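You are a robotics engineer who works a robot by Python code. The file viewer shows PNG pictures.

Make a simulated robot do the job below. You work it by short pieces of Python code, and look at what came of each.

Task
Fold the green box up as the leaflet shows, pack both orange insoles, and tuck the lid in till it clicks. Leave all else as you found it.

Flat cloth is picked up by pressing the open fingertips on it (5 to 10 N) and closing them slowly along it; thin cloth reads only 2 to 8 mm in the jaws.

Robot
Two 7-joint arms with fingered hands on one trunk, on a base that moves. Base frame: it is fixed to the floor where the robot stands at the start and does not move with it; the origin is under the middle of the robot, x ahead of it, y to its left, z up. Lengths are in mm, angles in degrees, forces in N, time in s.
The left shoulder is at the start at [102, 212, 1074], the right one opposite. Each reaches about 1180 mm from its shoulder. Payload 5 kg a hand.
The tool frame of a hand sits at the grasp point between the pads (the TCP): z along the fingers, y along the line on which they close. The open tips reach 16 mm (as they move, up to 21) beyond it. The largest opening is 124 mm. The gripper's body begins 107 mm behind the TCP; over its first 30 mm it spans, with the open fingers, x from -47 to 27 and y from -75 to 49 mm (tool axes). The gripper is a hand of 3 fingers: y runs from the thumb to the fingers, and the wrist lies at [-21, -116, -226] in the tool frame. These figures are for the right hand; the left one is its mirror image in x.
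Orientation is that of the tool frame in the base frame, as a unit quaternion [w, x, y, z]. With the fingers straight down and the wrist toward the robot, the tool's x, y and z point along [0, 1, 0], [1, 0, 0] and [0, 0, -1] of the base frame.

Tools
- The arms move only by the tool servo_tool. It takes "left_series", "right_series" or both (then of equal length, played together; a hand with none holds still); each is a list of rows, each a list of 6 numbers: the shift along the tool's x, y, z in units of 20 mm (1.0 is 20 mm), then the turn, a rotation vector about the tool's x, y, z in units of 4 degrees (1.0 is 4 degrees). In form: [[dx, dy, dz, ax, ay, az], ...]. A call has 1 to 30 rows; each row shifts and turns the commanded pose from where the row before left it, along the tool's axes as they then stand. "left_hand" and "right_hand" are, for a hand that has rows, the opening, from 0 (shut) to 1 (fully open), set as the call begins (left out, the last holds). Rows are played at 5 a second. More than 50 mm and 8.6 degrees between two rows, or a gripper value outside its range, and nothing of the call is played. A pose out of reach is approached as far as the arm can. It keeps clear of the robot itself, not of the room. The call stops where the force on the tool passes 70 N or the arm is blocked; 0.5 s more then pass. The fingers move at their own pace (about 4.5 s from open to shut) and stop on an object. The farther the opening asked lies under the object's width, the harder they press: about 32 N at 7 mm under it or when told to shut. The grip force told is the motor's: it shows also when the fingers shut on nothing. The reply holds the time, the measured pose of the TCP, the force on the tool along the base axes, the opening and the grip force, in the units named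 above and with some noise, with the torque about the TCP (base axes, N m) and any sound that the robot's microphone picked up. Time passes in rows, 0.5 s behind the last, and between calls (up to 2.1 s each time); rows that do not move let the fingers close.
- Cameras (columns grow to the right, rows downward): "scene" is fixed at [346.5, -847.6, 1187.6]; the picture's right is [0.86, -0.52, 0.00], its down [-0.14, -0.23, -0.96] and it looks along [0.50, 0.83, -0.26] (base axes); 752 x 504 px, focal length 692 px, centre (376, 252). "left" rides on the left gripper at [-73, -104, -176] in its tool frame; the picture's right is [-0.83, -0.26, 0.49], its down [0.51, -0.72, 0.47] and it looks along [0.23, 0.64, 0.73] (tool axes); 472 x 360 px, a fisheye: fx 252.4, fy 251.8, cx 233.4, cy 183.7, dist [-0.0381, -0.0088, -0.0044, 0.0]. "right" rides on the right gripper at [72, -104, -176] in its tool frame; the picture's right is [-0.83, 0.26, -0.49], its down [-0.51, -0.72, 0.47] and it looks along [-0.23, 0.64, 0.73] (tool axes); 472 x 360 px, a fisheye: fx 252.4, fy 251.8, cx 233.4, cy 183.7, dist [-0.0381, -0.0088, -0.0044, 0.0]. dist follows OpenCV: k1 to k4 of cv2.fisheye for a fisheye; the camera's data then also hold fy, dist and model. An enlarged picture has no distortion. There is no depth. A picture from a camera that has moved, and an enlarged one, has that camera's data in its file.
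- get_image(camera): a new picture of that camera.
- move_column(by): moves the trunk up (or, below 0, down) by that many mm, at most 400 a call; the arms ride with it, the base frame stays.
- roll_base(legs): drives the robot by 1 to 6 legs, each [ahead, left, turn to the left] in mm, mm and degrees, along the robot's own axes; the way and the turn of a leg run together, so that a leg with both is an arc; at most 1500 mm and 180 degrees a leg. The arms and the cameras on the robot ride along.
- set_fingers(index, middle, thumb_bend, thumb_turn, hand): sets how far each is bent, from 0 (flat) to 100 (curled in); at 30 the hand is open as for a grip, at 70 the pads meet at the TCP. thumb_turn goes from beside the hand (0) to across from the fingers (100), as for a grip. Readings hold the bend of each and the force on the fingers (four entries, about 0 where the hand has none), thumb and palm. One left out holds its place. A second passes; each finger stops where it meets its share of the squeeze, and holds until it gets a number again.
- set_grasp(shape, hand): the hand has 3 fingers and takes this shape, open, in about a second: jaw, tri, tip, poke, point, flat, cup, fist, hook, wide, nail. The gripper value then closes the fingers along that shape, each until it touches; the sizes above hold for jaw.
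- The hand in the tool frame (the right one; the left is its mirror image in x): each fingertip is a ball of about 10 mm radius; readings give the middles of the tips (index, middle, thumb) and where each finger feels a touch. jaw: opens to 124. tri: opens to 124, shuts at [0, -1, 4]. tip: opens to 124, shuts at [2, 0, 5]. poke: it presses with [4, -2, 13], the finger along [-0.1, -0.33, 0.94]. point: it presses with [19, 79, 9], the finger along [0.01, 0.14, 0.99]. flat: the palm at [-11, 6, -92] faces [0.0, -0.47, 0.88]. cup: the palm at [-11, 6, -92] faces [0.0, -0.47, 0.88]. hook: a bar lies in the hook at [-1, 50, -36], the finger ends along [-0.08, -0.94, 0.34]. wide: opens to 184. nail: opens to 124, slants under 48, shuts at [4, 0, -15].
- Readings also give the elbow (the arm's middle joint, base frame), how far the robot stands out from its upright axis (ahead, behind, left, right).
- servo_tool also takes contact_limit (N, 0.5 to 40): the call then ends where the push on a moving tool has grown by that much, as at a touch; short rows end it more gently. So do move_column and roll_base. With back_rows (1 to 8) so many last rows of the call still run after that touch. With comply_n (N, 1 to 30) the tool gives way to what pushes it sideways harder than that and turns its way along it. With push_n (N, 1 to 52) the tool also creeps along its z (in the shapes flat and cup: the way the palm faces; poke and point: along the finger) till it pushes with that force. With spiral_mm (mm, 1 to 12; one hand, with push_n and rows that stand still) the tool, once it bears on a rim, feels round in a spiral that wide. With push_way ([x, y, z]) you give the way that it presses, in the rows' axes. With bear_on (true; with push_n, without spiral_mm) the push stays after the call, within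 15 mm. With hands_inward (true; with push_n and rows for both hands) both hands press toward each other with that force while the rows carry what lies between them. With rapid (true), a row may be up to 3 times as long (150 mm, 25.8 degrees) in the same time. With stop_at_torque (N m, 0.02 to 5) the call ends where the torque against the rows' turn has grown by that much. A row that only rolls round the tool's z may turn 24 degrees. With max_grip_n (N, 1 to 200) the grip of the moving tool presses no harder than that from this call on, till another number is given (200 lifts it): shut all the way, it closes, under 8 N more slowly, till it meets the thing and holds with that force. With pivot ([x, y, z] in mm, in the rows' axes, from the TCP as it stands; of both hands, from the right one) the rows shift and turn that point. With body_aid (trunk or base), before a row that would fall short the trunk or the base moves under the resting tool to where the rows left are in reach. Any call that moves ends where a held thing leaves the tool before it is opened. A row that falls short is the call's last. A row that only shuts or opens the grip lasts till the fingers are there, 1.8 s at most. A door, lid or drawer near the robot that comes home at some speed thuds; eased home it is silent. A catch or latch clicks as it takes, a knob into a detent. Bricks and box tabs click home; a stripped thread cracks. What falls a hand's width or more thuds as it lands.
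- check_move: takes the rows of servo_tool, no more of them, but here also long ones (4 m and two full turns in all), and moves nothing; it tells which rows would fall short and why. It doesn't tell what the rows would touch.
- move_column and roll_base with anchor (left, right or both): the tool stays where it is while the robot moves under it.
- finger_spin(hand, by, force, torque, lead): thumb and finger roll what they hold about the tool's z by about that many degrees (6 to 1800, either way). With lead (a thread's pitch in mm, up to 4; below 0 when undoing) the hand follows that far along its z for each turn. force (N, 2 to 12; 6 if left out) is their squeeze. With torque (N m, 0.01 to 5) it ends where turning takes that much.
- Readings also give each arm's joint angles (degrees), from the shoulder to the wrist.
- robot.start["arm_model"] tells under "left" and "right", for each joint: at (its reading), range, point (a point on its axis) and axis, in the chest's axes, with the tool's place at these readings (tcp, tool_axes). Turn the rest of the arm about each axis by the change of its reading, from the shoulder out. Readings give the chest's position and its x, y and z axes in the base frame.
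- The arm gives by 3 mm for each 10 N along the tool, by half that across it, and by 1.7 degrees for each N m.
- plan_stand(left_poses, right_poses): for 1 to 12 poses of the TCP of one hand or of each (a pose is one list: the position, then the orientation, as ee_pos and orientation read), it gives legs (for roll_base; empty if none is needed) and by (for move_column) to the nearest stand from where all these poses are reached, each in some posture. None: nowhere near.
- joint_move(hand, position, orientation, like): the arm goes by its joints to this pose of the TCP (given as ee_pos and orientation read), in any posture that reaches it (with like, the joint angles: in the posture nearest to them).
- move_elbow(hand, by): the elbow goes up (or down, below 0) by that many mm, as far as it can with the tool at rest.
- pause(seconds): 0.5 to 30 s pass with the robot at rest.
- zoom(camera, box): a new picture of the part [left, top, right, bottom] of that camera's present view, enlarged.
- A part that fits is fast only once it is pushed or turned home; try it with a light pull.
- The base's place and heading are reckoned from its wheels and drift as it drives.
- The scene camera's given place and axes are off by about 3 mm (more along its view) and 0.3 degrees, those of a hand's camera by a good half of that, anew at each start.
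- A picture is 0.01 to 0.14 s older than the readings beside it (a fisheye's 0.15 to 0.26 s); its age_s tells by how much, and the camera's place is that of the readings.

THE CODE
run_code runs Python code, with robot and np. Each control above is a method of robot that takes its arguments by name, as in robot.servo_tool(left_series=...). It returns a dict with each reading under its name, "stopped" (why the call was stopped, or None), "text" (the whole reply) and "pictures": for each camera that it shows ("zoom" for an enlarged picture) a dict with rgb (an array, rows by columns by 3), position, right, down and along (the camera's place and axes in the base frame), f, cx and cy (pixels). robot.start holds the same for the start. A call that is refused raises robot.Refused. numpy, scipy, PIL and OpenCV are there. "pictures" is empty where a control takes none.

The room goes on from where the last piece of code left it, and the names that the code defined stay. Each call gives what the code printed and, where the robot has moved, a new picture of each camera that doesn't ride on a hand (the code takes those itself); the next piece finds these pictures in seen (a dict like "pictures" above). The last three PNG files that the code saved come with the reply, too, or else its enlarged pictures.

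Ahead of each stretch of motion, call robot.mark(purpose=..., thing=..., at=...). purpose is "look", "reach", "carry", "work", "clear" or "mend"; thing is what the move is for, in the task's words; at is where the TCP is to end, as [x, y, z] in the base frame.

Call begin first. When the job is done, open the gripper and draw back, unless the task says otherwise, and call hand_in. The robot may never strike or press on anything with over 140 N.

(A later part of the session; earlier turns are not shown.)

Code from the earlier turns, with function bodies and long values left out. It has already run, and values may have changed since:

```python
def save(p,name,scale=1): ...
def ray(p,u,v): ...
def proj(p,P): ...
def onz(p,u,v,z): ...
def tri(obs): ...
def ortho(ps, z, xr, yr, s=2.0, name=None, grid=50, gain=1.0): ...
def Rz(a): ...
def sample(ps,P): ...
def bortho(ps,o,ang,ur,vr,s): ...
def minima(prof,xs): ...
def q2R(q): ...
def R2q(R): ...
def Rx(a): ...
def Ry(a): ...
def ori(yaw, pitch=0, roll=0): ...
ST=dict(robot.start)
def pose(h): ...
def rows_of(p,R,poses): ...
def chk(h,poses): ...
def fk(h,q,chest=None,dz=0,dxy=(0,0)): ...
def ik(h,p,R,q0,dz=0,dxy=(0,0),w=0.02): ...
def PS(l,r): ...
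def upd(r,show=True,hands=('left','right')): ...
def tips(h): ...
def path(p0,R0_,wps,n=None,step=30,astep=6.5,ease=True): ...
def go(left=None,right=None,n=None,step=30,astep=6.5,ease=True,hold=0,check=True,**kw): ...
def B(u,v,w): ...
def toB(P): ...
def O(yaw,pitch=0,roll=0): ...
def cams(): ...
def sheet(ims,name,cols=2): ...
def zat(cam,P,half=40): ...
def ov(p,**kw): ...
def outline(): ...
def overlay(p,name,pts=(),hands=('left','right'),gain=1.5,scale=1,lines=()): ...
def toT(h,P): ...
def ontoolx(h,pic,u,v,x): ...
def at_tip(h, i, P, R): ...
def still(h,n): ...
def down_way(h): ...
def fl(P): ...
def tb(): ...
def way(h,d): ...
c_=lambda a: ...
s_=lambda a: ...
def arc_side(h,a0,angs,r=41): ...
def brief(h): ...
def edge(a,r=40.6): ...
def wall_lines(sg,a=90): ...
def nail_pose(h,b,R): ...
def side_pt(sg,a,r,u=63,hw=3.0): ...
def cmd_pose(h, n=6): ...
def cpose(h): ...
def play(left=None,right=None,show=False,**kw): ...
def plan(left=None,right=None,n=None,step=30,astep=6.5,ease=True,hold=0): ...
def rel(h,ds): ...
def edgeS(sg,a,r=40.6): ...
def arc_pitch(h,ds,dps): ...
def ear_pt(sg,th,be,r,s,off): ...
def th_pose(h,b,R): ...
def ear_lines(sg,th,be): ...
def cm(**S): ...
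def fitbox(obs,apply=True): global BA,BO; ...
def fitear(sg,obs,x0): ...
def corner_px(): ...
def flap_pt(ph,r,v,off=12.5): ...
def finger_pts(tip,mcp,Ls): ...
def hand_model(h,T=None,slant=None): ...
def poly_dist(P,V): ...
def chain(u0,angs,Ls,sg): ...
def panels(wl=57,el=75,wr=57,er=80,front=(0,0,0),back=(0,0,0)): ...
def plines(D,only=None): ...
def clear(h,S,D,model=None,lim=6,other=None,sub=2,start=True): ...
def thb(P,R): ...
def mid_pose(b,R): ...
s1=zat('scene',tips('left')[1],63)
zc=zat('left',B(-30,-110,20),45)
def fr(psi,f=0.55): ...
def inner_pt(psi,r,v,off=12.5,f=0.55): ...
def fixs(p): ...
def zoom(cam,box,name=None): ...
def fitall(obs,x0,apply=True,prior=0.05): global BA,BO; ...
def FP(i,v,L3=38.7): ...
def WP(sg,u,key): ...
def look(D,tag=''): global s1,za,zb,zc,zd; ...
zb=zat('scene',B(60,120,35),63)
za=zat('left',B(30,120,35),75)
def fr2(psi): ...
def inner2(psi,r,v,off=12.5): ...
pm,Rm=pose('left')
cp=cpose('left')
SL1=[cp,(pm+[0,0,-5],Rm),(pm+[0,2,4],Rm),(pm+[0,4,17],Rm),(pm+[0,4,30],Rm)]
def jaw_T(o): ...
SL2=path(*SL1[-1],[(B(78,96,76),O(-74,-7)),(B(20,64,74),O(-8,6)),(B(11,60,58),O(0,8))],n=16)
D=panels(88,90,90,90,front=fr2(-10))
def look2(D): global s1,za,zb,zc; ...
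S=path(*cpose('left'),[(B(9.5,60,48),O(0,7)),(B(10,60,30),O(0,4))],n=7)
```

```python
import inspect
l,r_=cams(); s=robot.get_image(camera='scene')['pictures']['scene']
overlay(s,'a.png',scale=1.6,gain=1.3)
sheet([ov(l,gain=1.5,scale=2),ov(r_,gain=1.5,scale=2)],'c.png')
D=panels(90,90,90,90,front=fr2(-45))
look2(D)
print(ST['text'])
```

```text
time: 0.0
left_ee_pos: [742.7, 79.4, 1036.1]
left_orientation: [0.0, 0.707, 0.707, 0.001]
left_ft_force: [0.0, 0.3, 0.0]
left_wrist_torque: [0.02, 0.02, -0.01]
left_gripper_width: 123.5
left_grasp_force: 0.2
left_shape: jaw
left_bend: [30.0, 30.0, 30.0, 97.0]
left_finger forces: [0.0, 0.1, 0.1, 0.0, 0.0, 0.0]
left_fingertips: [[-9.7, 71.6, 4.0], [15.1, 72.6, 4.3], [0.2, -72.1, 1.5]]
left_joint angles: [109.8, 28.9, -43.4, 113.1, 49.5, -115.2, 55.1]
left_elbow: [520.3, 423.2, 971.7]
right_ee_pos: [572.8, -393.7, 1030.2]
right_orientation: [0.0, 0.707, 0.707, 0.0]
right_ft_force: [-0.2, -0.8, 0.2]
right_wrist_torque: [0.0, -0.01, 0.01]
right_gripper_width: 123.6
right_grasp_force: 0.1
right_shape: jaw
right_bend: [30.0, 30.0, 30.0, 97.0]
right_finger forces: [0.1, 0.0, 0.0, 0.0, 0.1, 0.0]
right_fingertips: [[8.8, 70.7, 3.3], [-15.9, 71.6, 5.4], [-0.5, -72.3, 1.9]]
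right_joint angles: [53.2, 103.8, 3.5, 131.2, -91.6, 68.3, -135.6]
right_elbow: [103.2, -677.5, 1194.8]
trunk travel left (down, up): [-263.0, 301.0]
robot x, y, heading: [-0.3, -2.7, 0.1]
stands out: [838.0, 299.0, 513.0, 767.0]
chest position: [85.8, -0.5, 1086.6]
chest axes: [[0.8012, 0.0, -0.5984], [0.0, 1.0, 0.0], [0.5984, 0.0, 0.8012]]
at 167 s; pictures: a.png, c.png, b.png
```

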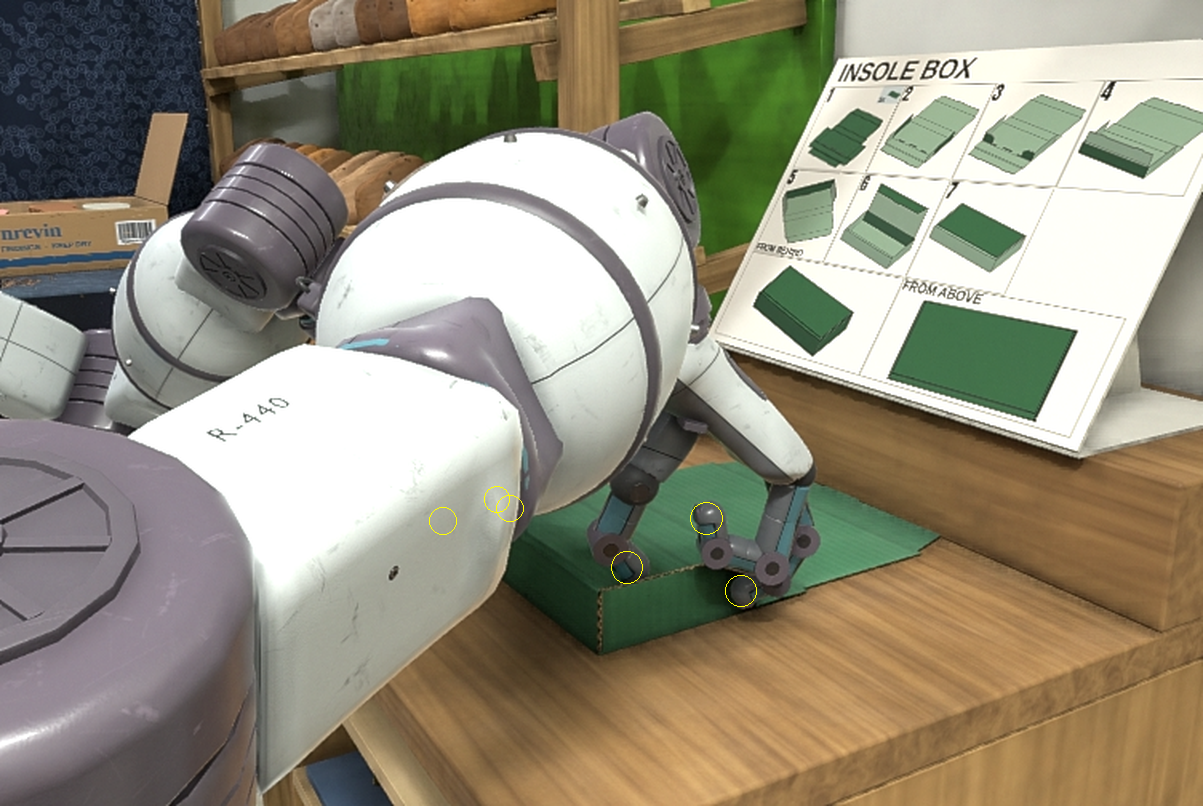

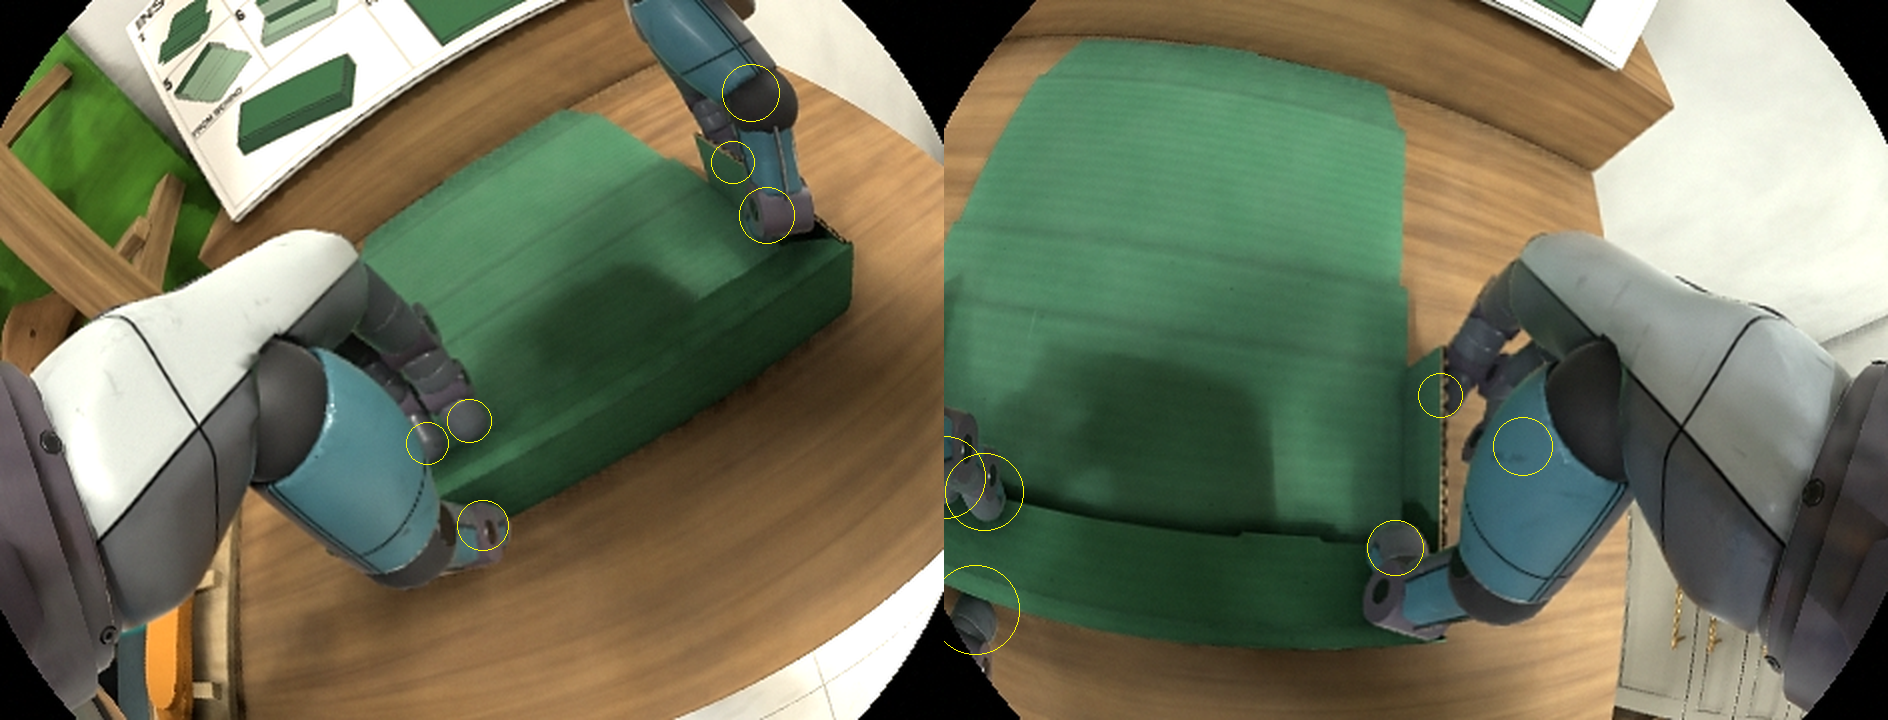

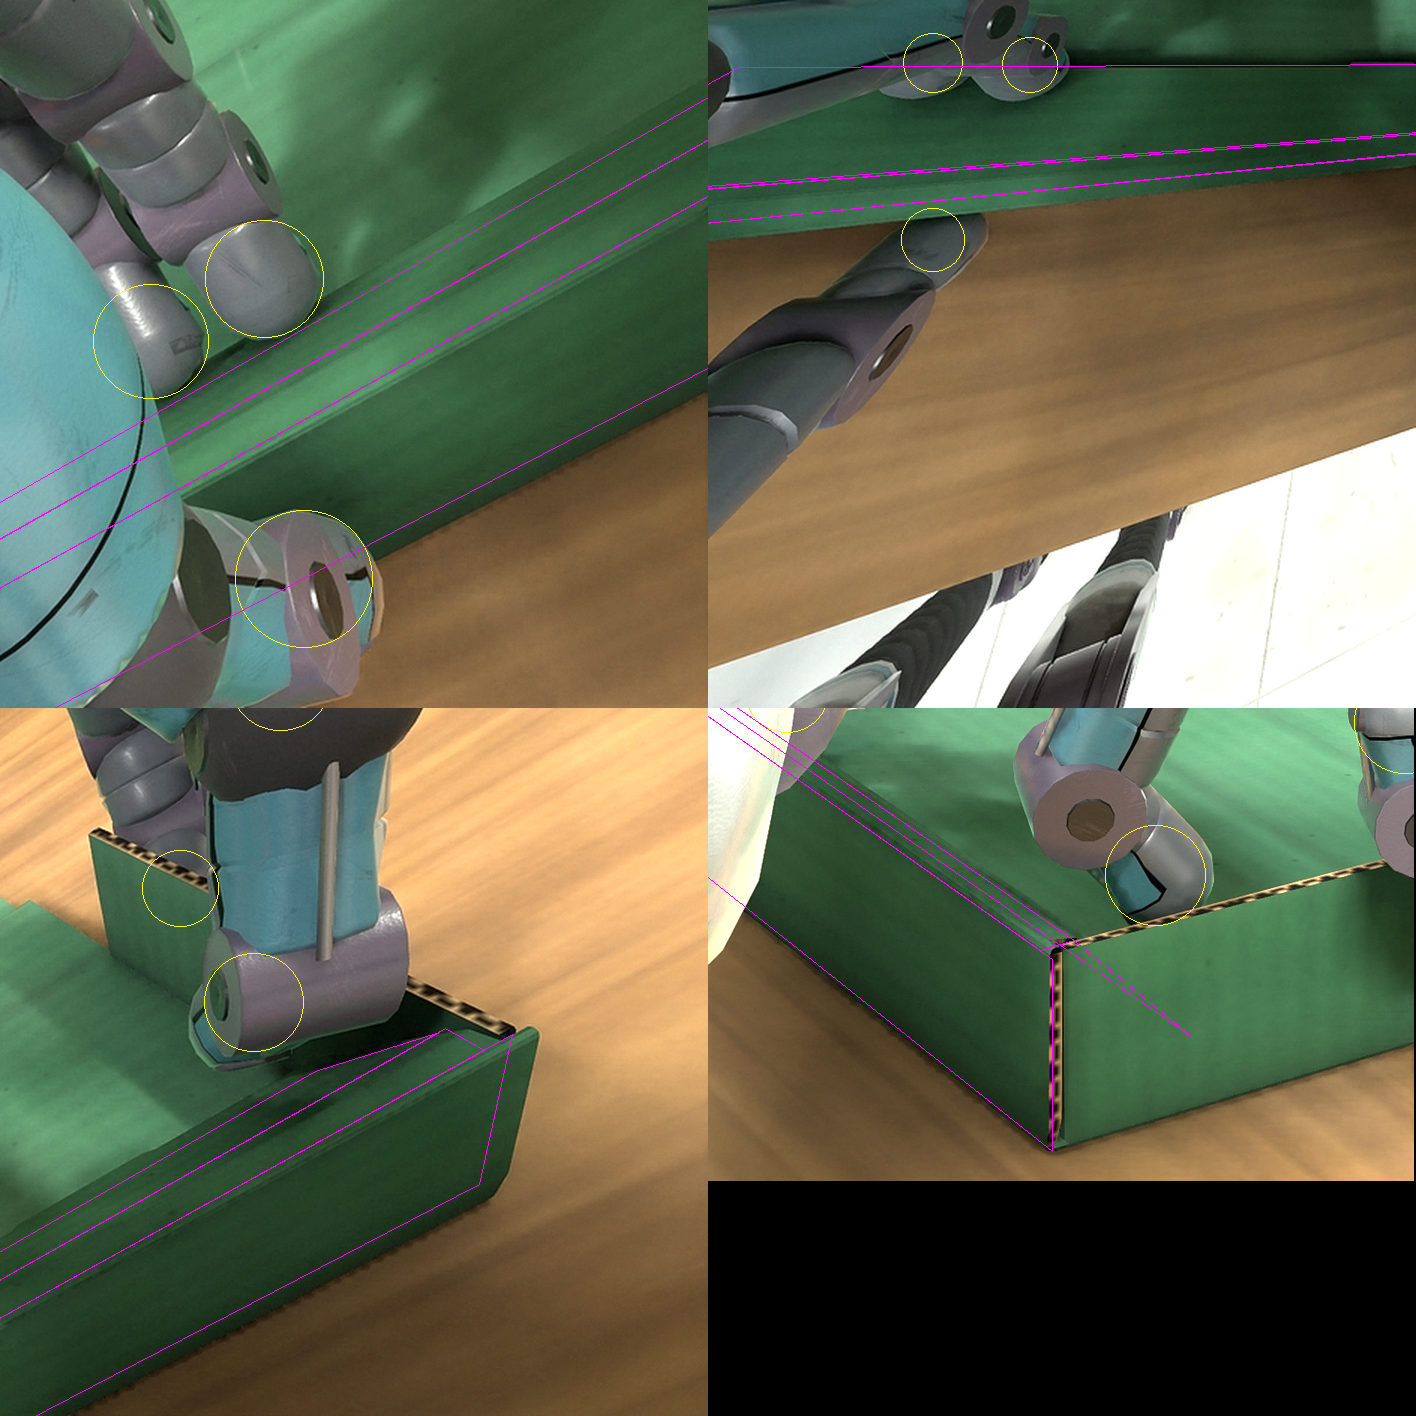

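```python
print(toB(cpose('left')[0]).round(1))
S=[(B(u,60,w),O(0,p)) for u,w,p in((7.6,28.6,3),(5.2,27,2),(3.2,25.4,1),(2.2,24.2,0),(2,23.6,0))]
S+=[S[-1]]*3
cm(left=S)
robot.mark(purpose='work',thing='inner front wall of the green box',at=fl(S[-1][0]))
r=play(left=S,left_hand=0.0,max_grip_n=22)
brief('left');brief('right');print(ST['left_gripper_width'],ST['left_grasp_force'])
D=panels(90,90,90,90,front=(90,90,90))
look2(D)
l,r_=cams();sheet([ov(l,gain=1.5,scale=2),ov(r_,gain=1.5,scale=2)],'c.png')
```

```text
[10.6 59.8 30. ]
left err [-0.1  0.4  2.2] [ 0.1 -0.4 -0.1] touch [[-9.7, 18.0, 8.8], [12.0, 21.2, 14.9], [0.5, -13.9, 3.2]]
left t 168.3 tcp [ 1.9 60.4 25.8] F [2.3, 0.4, 5.3] ff [3.3, 2.8, 0.0, 0.0, 2.0, 0.0] tips [[26.1, 51.9, 22.0], [28.0, 76.0, 20.8], [-20.0, 60.8, 23.1]] stopped None
right t 168.3 tcp [  67.1 -129.1   24.6] F [0.3, -0.2, -0.4] ff [0.1, 0.1, 0.0, 0.0, 0.1, 0.0] tips [[103.8, -142.9, 22.8], [72.1, -146.2, 80.3], [35.5, -113.3, 44.0]] stopped None
31.3 4.6
at 168 s; pictures: scene, b.png, c.png
```

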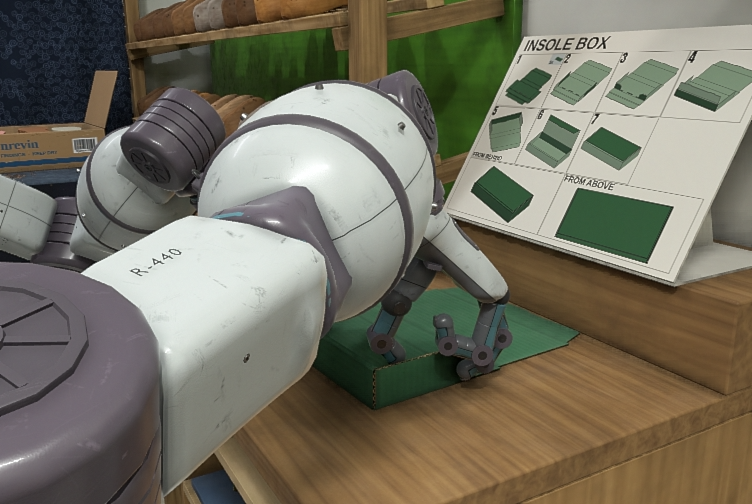

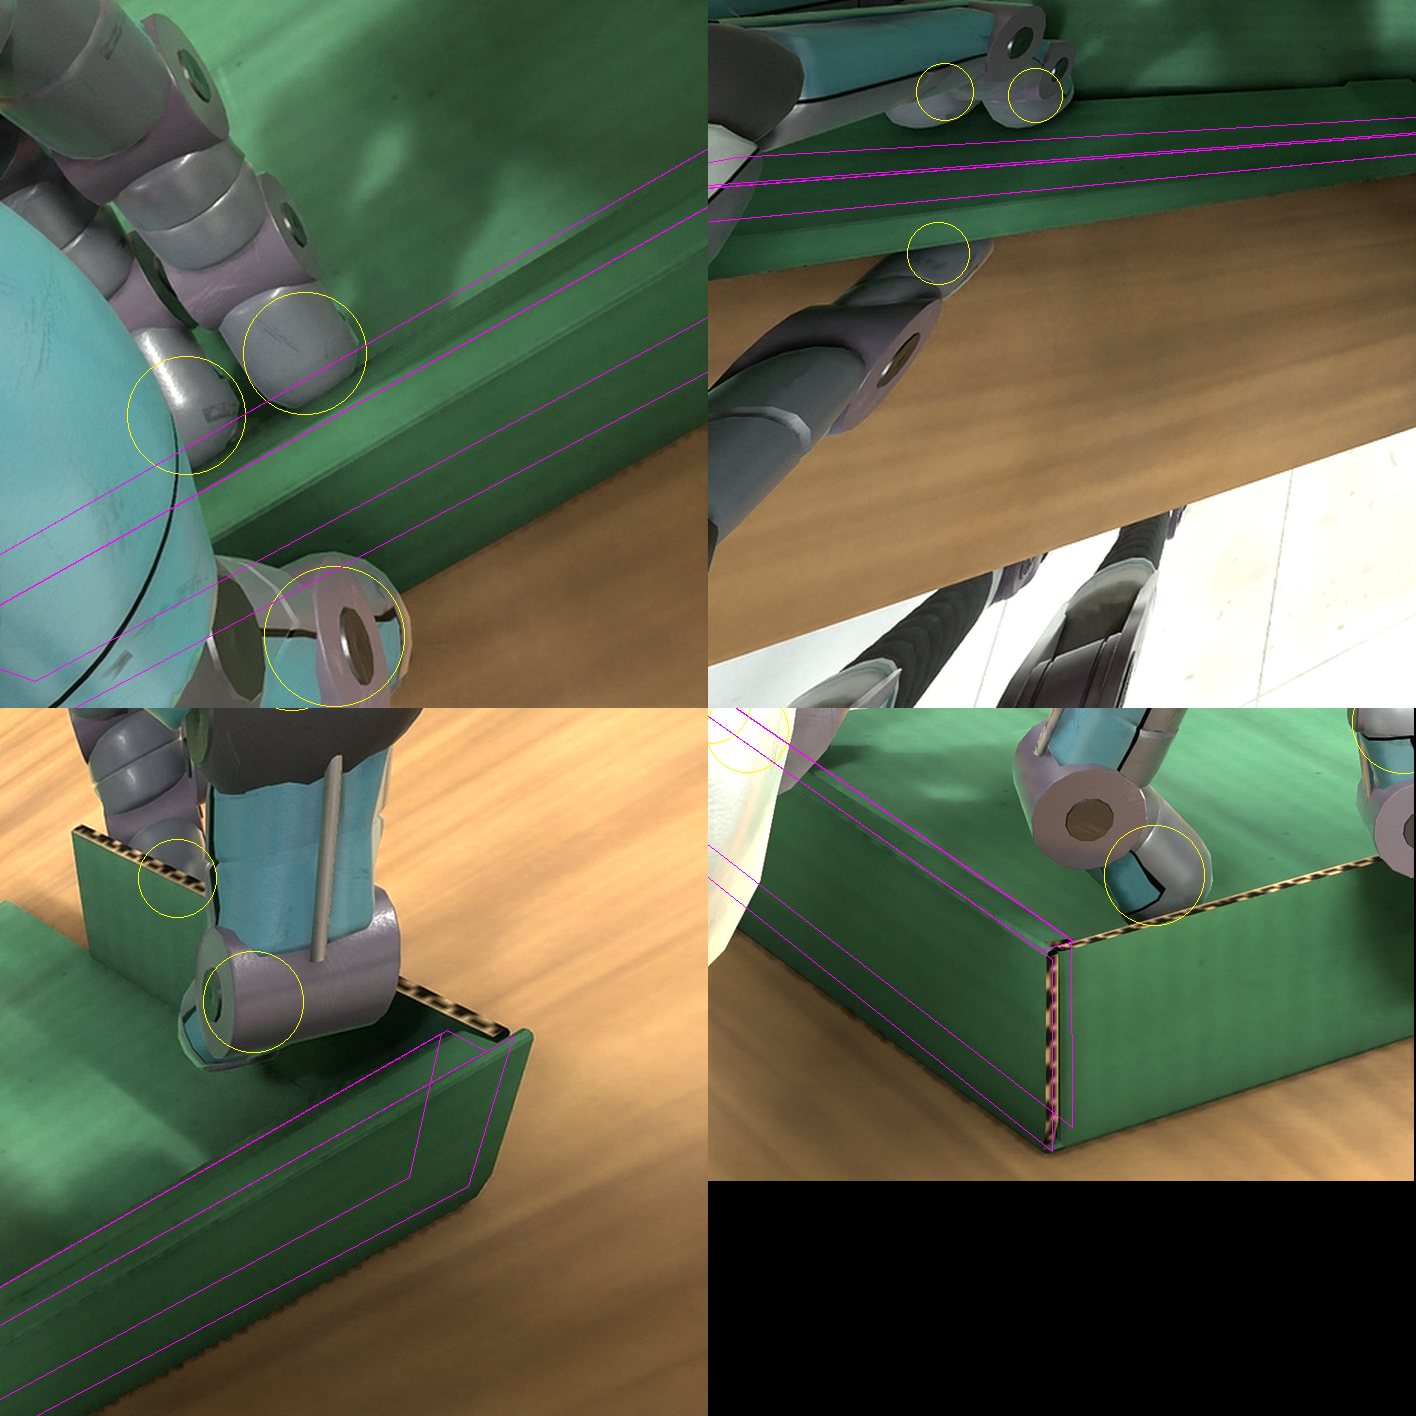

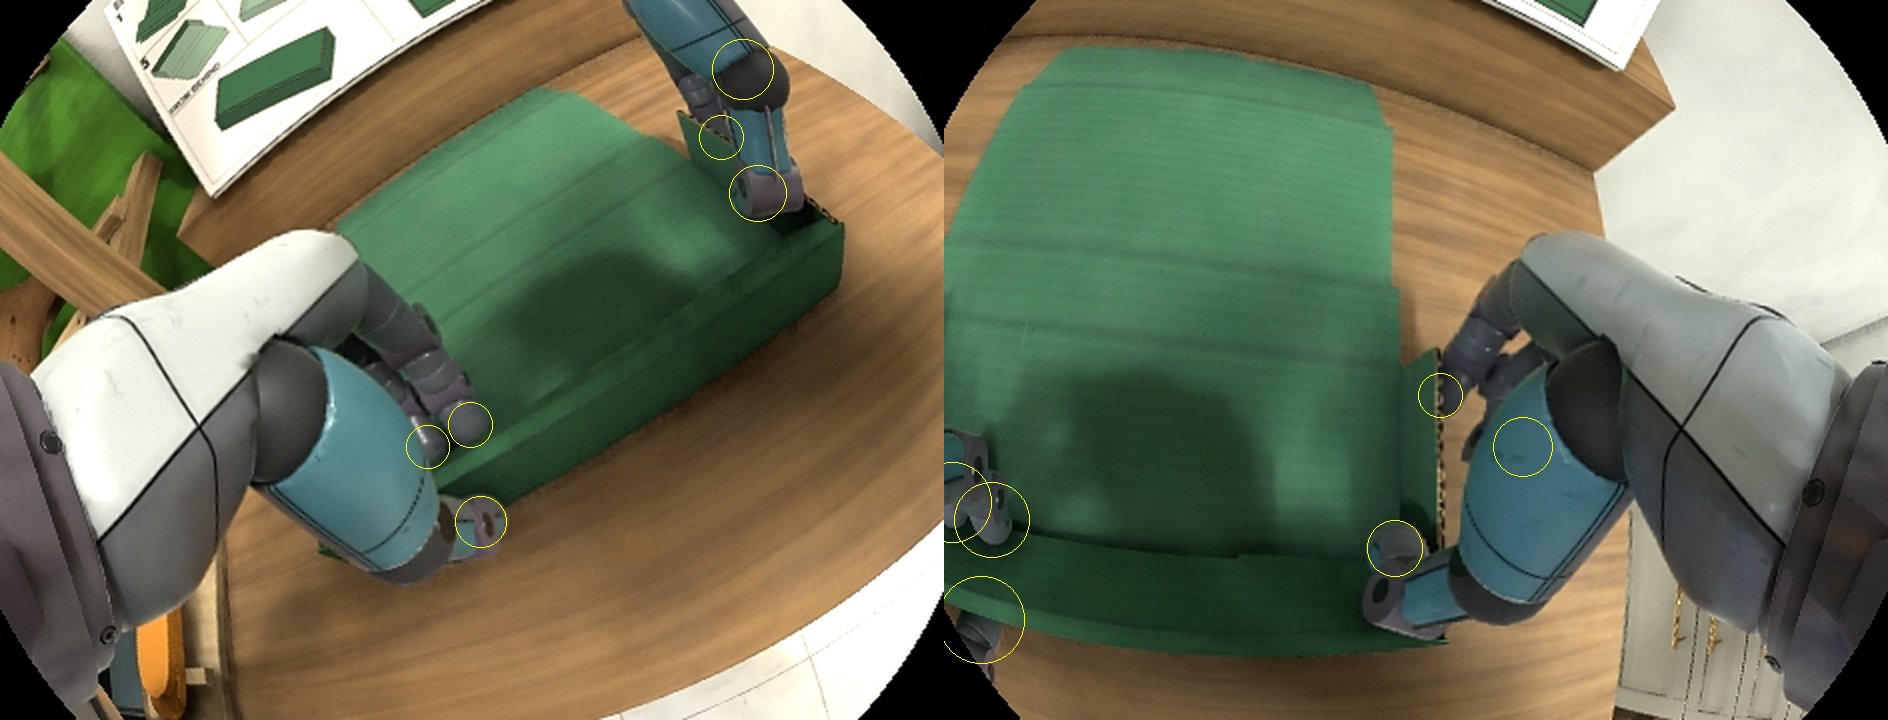

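```python
r=robot.get_image(camera='left'); print(r['text'])
```

```text
taken
at 168 s; pictures: none, as the robot has not moved
```

```python
r=robot.pause(seconds=0.5); upd(r); brief('left')
```

```text
time: 168.8
left_ee_pos: [659.9, -127.7, 885.0]
left_ft_force: [2.3, -0.7, 5.4]
left_mean force: [1.72, 0.13, 5.52]
left_wrist_torque: [0.03, -0.12, -0.03]
left_gripper_width: 31.3
left_grasp_force: 4.5
left_bend: [61.0, 60.0, 61.0, 100.0]
left_finger forces: [3.2, 2.6, 0.0, 0.0, 2.0, 0.0]
left_fingertips: [[-8.5, 24.1, 4.0], [15.6, 26.0, 5.2], [0.3, -22.0, 2.5]]
left_touch: [[-8.4, 18.4, 8.4], [12.3, 22.7, 15.4], [0.3, -12.8, 2.7]]
right_ee_pos: [726.6, -316.8, 883.8]
right_ft_force: [-0.3, 0.4, 0.3]
right_mean force: [-0.09, -0.32, -0.17]
right_wrist_torque: [-0.01, 0.0, -0.02]
right_gripper_width: 55.8
right_grasp_force: 0.1
right_bend: [57.0, 93.0, 43.0, 100.0]
right_finger forces: [0.0, 0.1, 0.0, 0.0, 0.1, 0.1]
right_fingertips: [[2.0, 38.2, -8.5], [-13.5, -3.5, -56.8], [1.9, -39.1, -9.5]]
left t 168.8 tcp [ 1.9 60.4 25.8] F [2.3, -0.7, 5.4] ff [3.2, 2.6, 0.0, 0.0, 2.0, 0.0] tips [[26.1, 51.9, 22.0], [28.0, 76.0, 20.8], [-20.0, 60.8, 23.1]] stopped None
at 169 s; pictures: scene
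```

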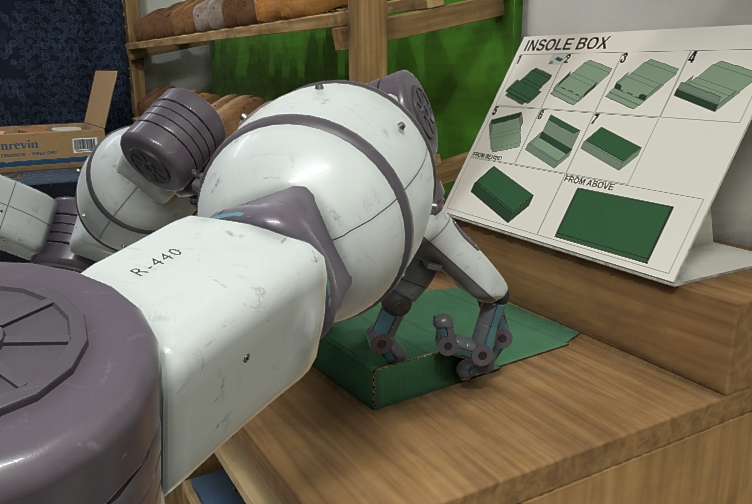

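```python
robot.mark(purpose='work',thing='inner front wall of the green box',at=fl(pose('left')[0]))
S=[cpose('left')]*4
r=play(left=S,left_hand=0.0,max_grip_n=30)
brief('left');print(ST['left_gripper_width'],ST['left_grasp_force'],ST['left_bend'])
```

```text
left err [ 0.  -0.2  2.4] [0. 0. 0.] touch [[-8.5, 18.2, 9.1], [12.5, 21.9, 14.7], [0.5, -12.6, 3.5]]
left t 169.7 tcp [ 2.  60.4 25.6] F [2.5, -0.3, 5.6] ff [3.2, 2.6, 0.0, 0.0, 1.3, 0.1] tips [[26.2, 51.9, 21.8], [27.0, 77.3, 20.7], [-21.2, 59.9, 23.3]] stopped None
30.8 4.5 [61.0, 60.0, 61.0, 100.0]
at 170 s; pictures: scene
```

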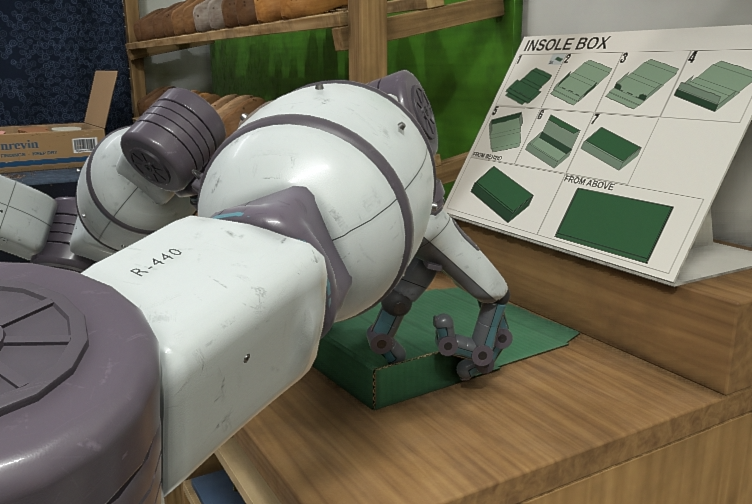

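```python
r=robot.set_fingers(hand='left',index=72,middle=72,thumb_bend=70); upd(r,hands=('left',)); brief('left')
look2(D)
```

```text
time: 170.6
left_ee_pos: [660.7, -128.4, 885.2]
left_ft_force: [-1.1, -0.2, 4.2]
left_mean force: [0.77, 0.16, 5.24]
left_wrist_torque: [-0.03, -0.02, -0.04]
left_gripper_width: 26.6
left_grasp_force: 7.3
left_bend: [62.0, 63.0, 68.0, 100.0]
left_finger forces: [4.2, 2.7, 0.0, 0.0, 7.4, 0.0]
left_fingertips: [[-9.8, 19.7, 6.4], [16.3, 20.3, 5.2], [0.1, -20.3, 6.6]]
left_touch: [[-10.0, 14.0, 10.4], [15.4, 13.7, 11.1], [0.4, -12.4, 5.9]]
left t 170.6 tcp [ 2.7 59.7 26. ] F [-1.1, -0.2, 4.2] ff [4.2, 2.7, 0.0, 0.0, 7.4, 0.0] tips [[22.5, 49.9, 19.7], [23.1, 76.0, 20.9], [-17.5, 59.8, 19.3]] stopped None
at 171 s; pictures: scene, b.png
```

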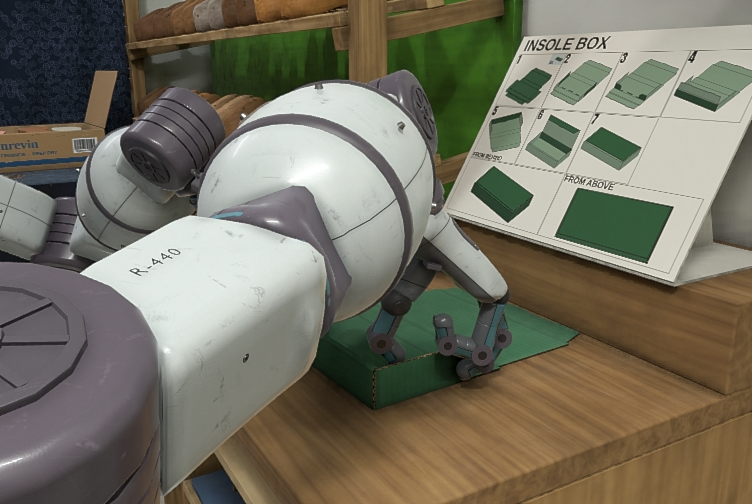

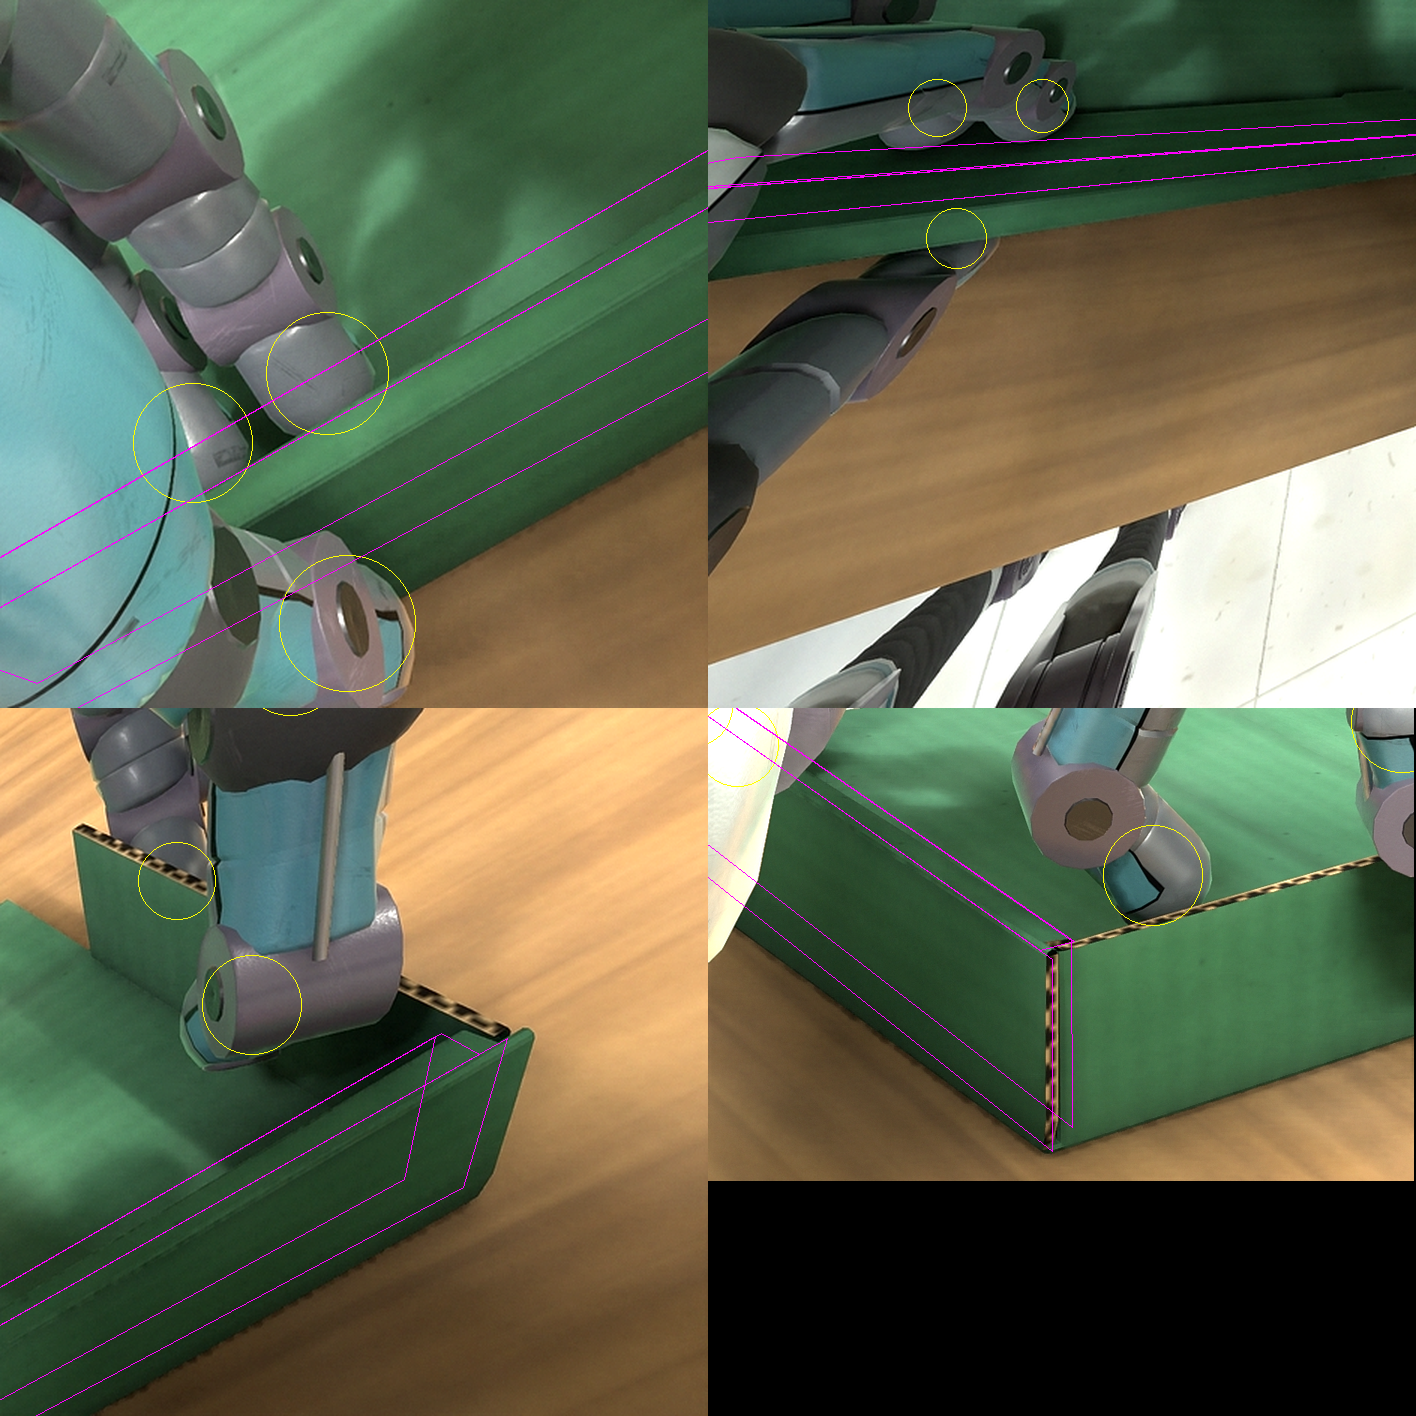

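```python
r=robot.set_fingers(hand='left',index=90,middle=90,thumb_bend=80); upd(r,hands=('left',)); brief('left')
look2(D)
```

```text
time: 171.5
left_ee_pos: [657.8, -128.3, 884.0]
left_ft_force: [-3.3, 1.6, 3.7]
left_mean force: [-2.73, 1.01, 3.68]
left_wrist_torque: [-0.01, -0.08, -0.09]
left_gripper_width: 20.9
left_grasp_force: 23.1
left_bend: [64.0, 65.0, 68.0, 100.0]
left_finger forces: [11.1, 9.5, 0.0, 0.0, 26.2, 0.1]
left_fingertips: [[-9.7, 17.7, 4.5], [16.0, 17.9, 4.8], [-0.5, -16.8, 4.9]]
left_touch: [[-9.5, 12.1, 8.8], [16.5, 11.9, 12.1], [0.1, -8.8, 4.4]]
left t 171.5 tcp [-0.2 59.9 24.8] F [-3.3, 1.6, 3.7] ff [11.1, 9.5, 0.0, 0.0, 26.2, 0.1] tips [[17.5, 50.1, 20.4], [17.8, 75.8, 20.1], [-16.9, 59.4, 19.8]] stopped None
at 172 s; pictures: scene, b.png
```

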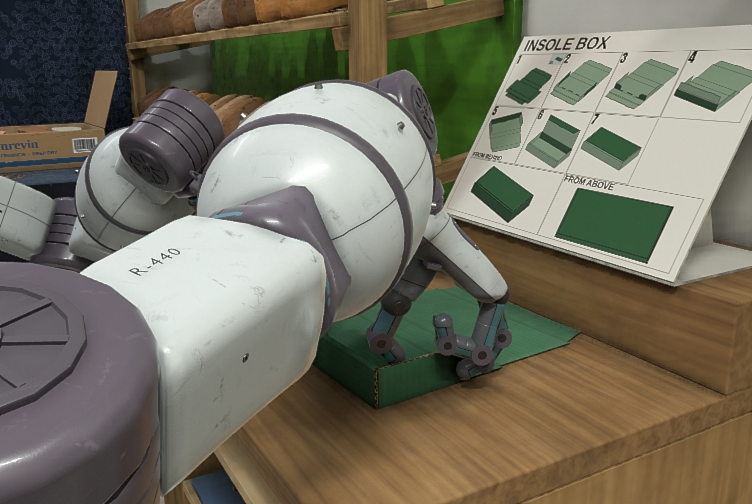

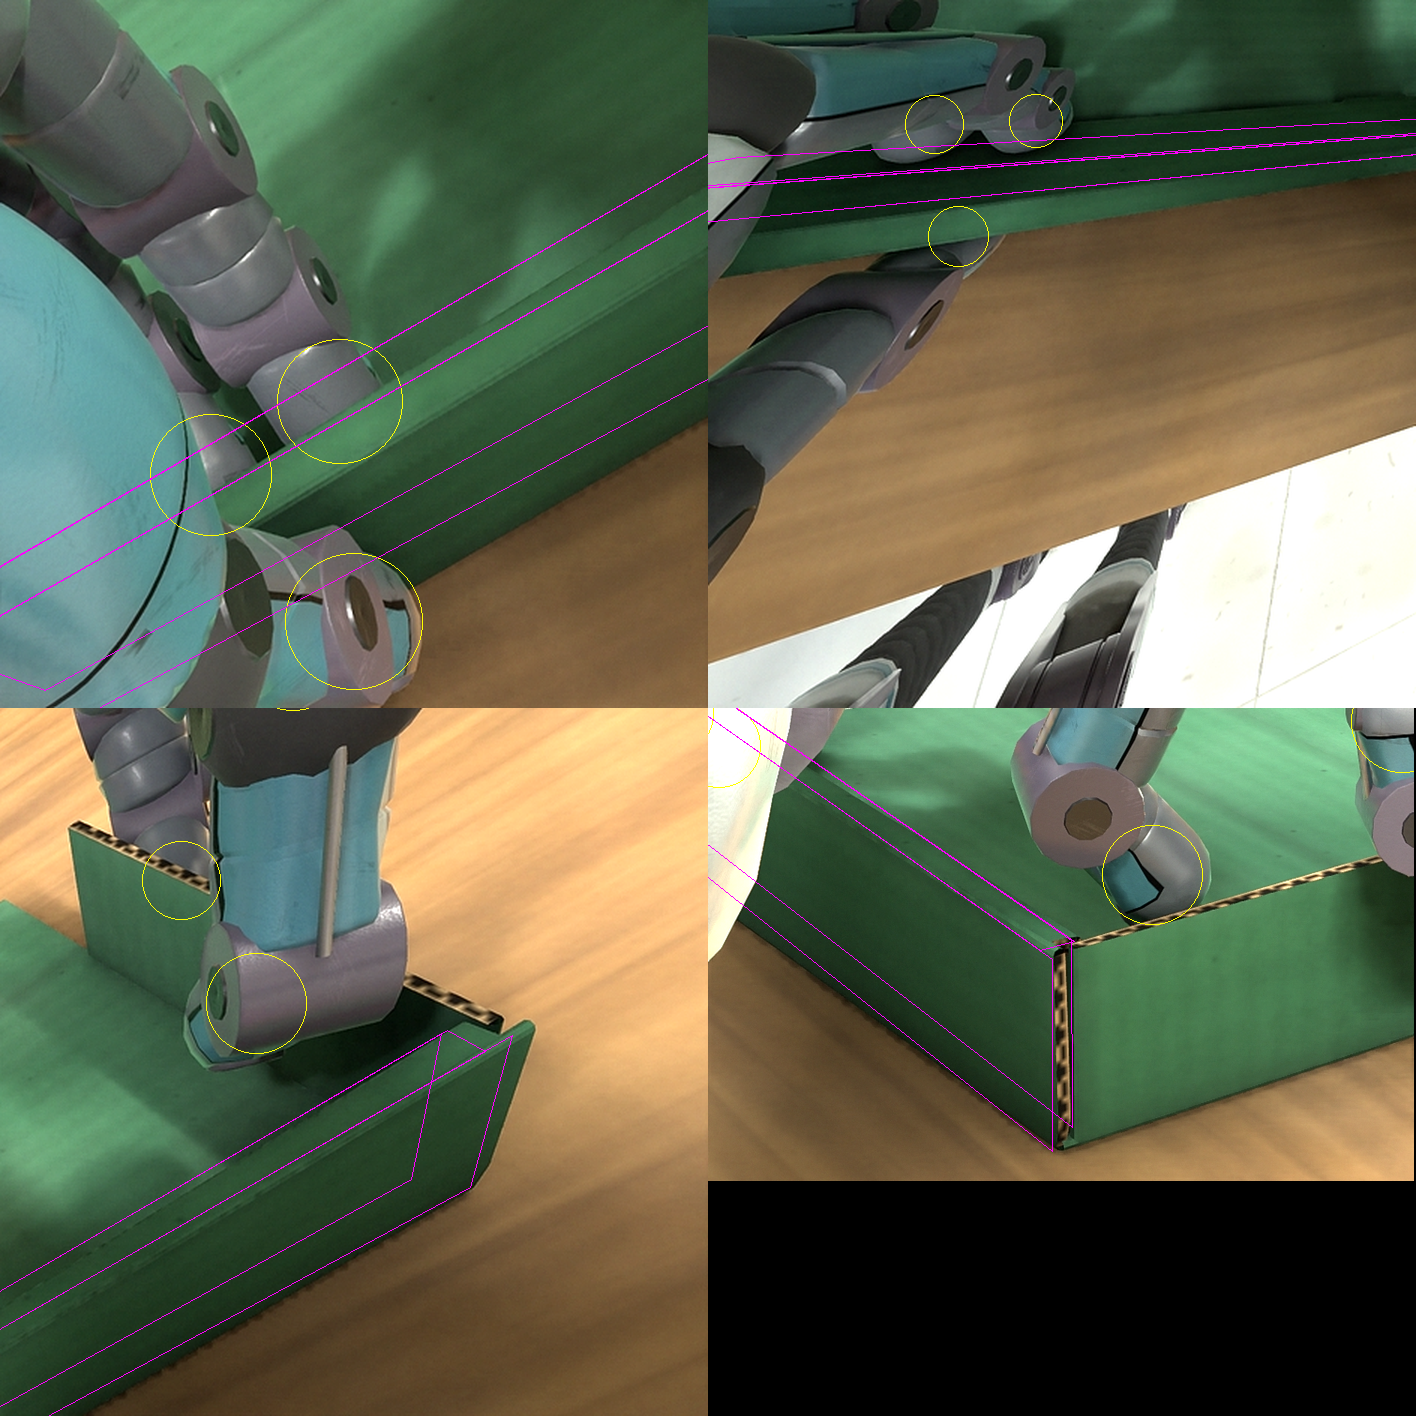

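```python
z1=zat('right',B(12,-72,15),40); z2=zat('right',B(12,0,15),40); z3=zat('right',B(10,60,20),40); z4=zat('left',B(5,-120,35),36)
sheet([ov(z,gain=2.6,scale=1.6,hands=()) for z in(z1,z2,z3,z4)],'b.png')
print(toB(z1['position']),toB(z4['position']))
```

```text
[ 45.63026391 -41.11589047 223.1       ] [-104.54304998  -12.30797845  200.2       ]
at 172 s; pictures: b.png
```

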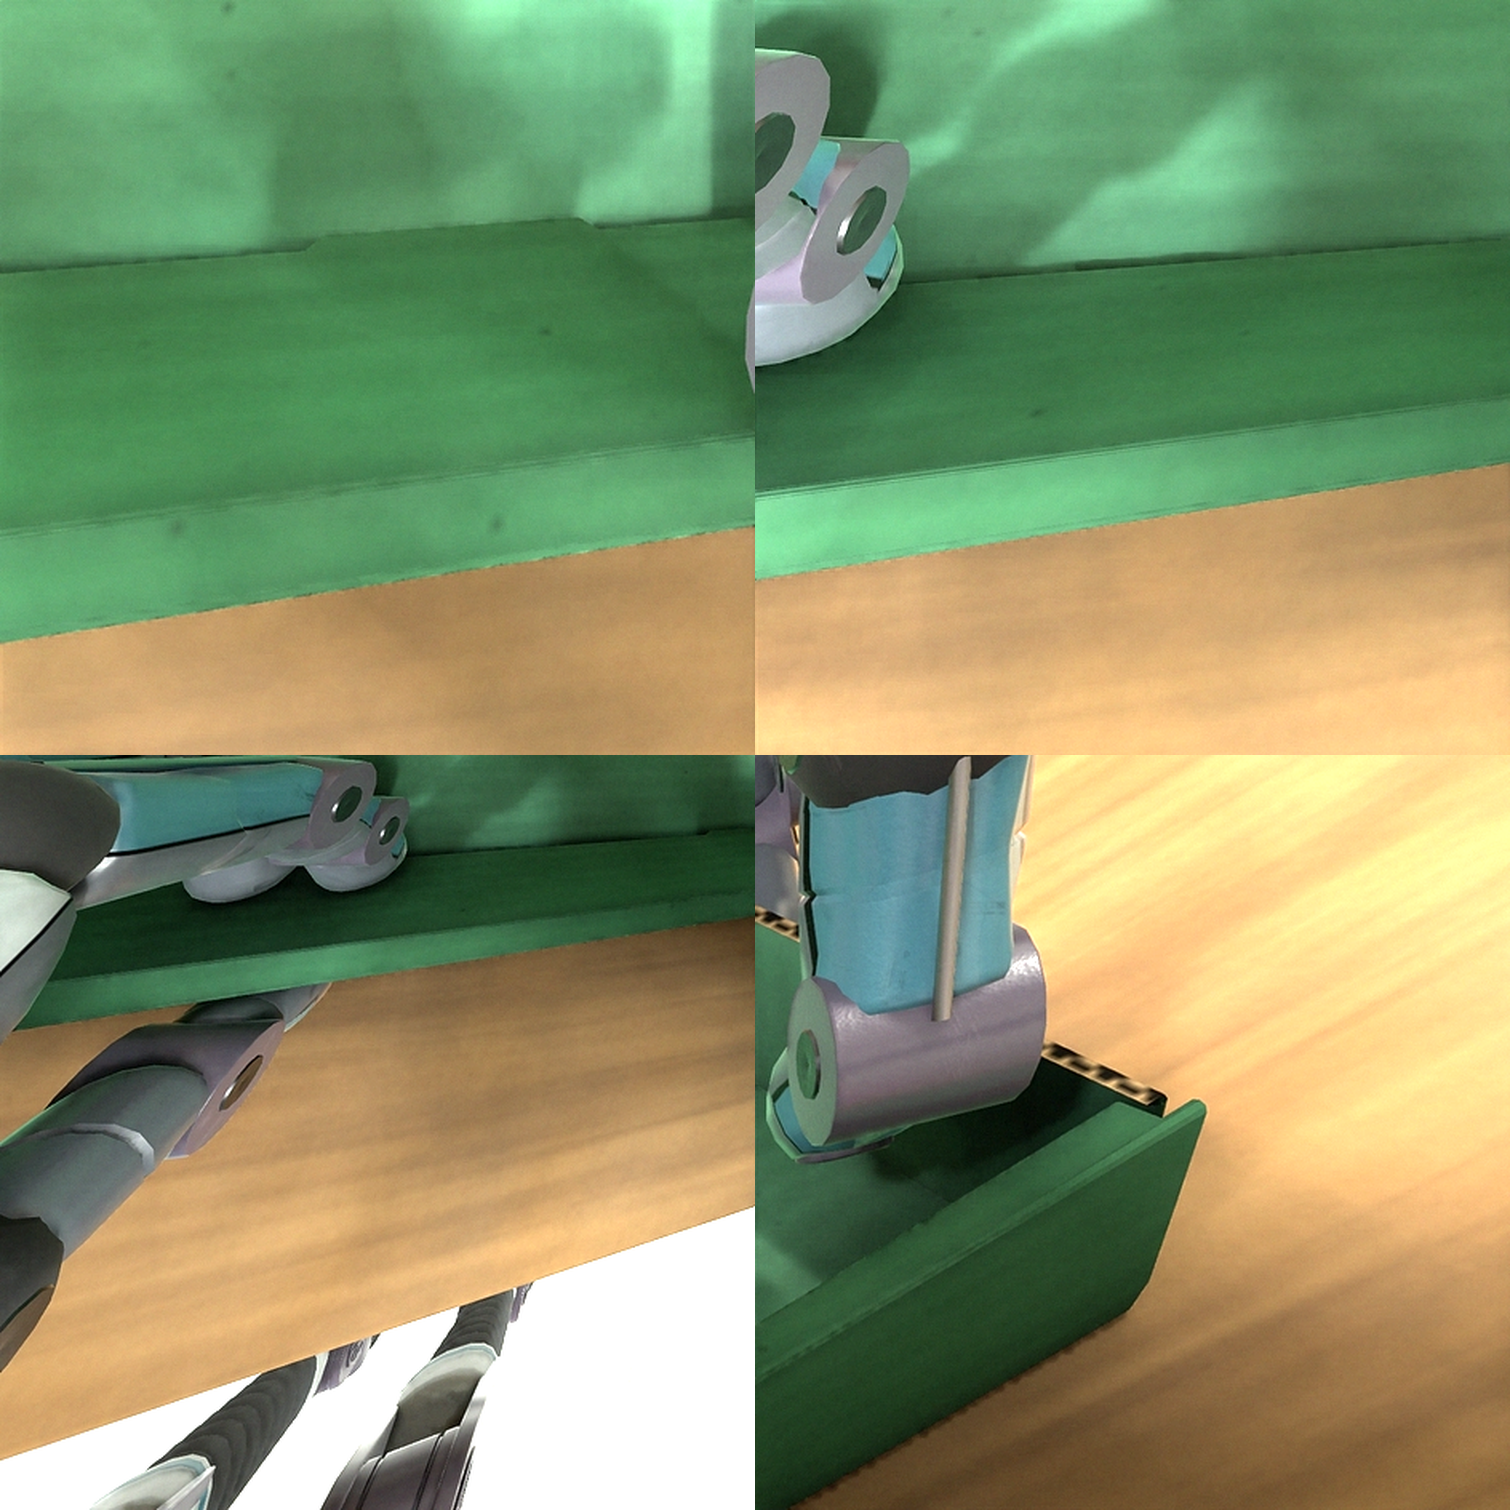

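```python
r=robot.set_fingers(hand='left',index=100,middle=100); upd(r,hands=('left',)); brief('left')
z1=zat('right',B(12,-72,15),40); z2=zat('right',B(12,0,15),40); z3=zat('right',B(10,60,20),40); z4=zat('left',B(5,-120,35),36)
sheet([ov(z,gain=2.6,scale=1.6,hands=()) for z in(z1,z2,z3,z4)],'b.png')
```

```text
time: 172.4
left_ee_pos: [658.1, -128.5, 884.0]
left_ft_force: [-1.8, 1.0, 3.8]
left_mean force: [-3.15, 0.63, 2.9]
left_wrist_torque: [0.01, -0.11, -0.12]
left_gripper_width: 20.7
left_grasp_force: 24.5
left_bend: [65.0, 66.0, 68.0, 100.0]
left_finger forces: [11.1, 10.5, 0.1, 0.0, 26.6, 0.0]
left_fingertips: [[-9.7, 17.7, 4.5], [16.5, 16.7, 4.1], [-0.5, -16.8, 4.9]]
left_touch: [[-9.1, 10.8, 8.0], [18.2, 12.1, 12.1], [-0.4, -9.6, 4.2]]
left t 172.4 tcp [ 0.1 59.7 24.8] F [-1.8, 1.0, 3.8] ff [11.1, 10.5, 0.1, 0.0, 26.6, 0.0] tips [[17.8, 49.9, 20.4], [16.9, 76.1, 20.8], [-16.6, 59.2, 19.8]] stopped None
at 172 s; pictures: scene, b.png
```

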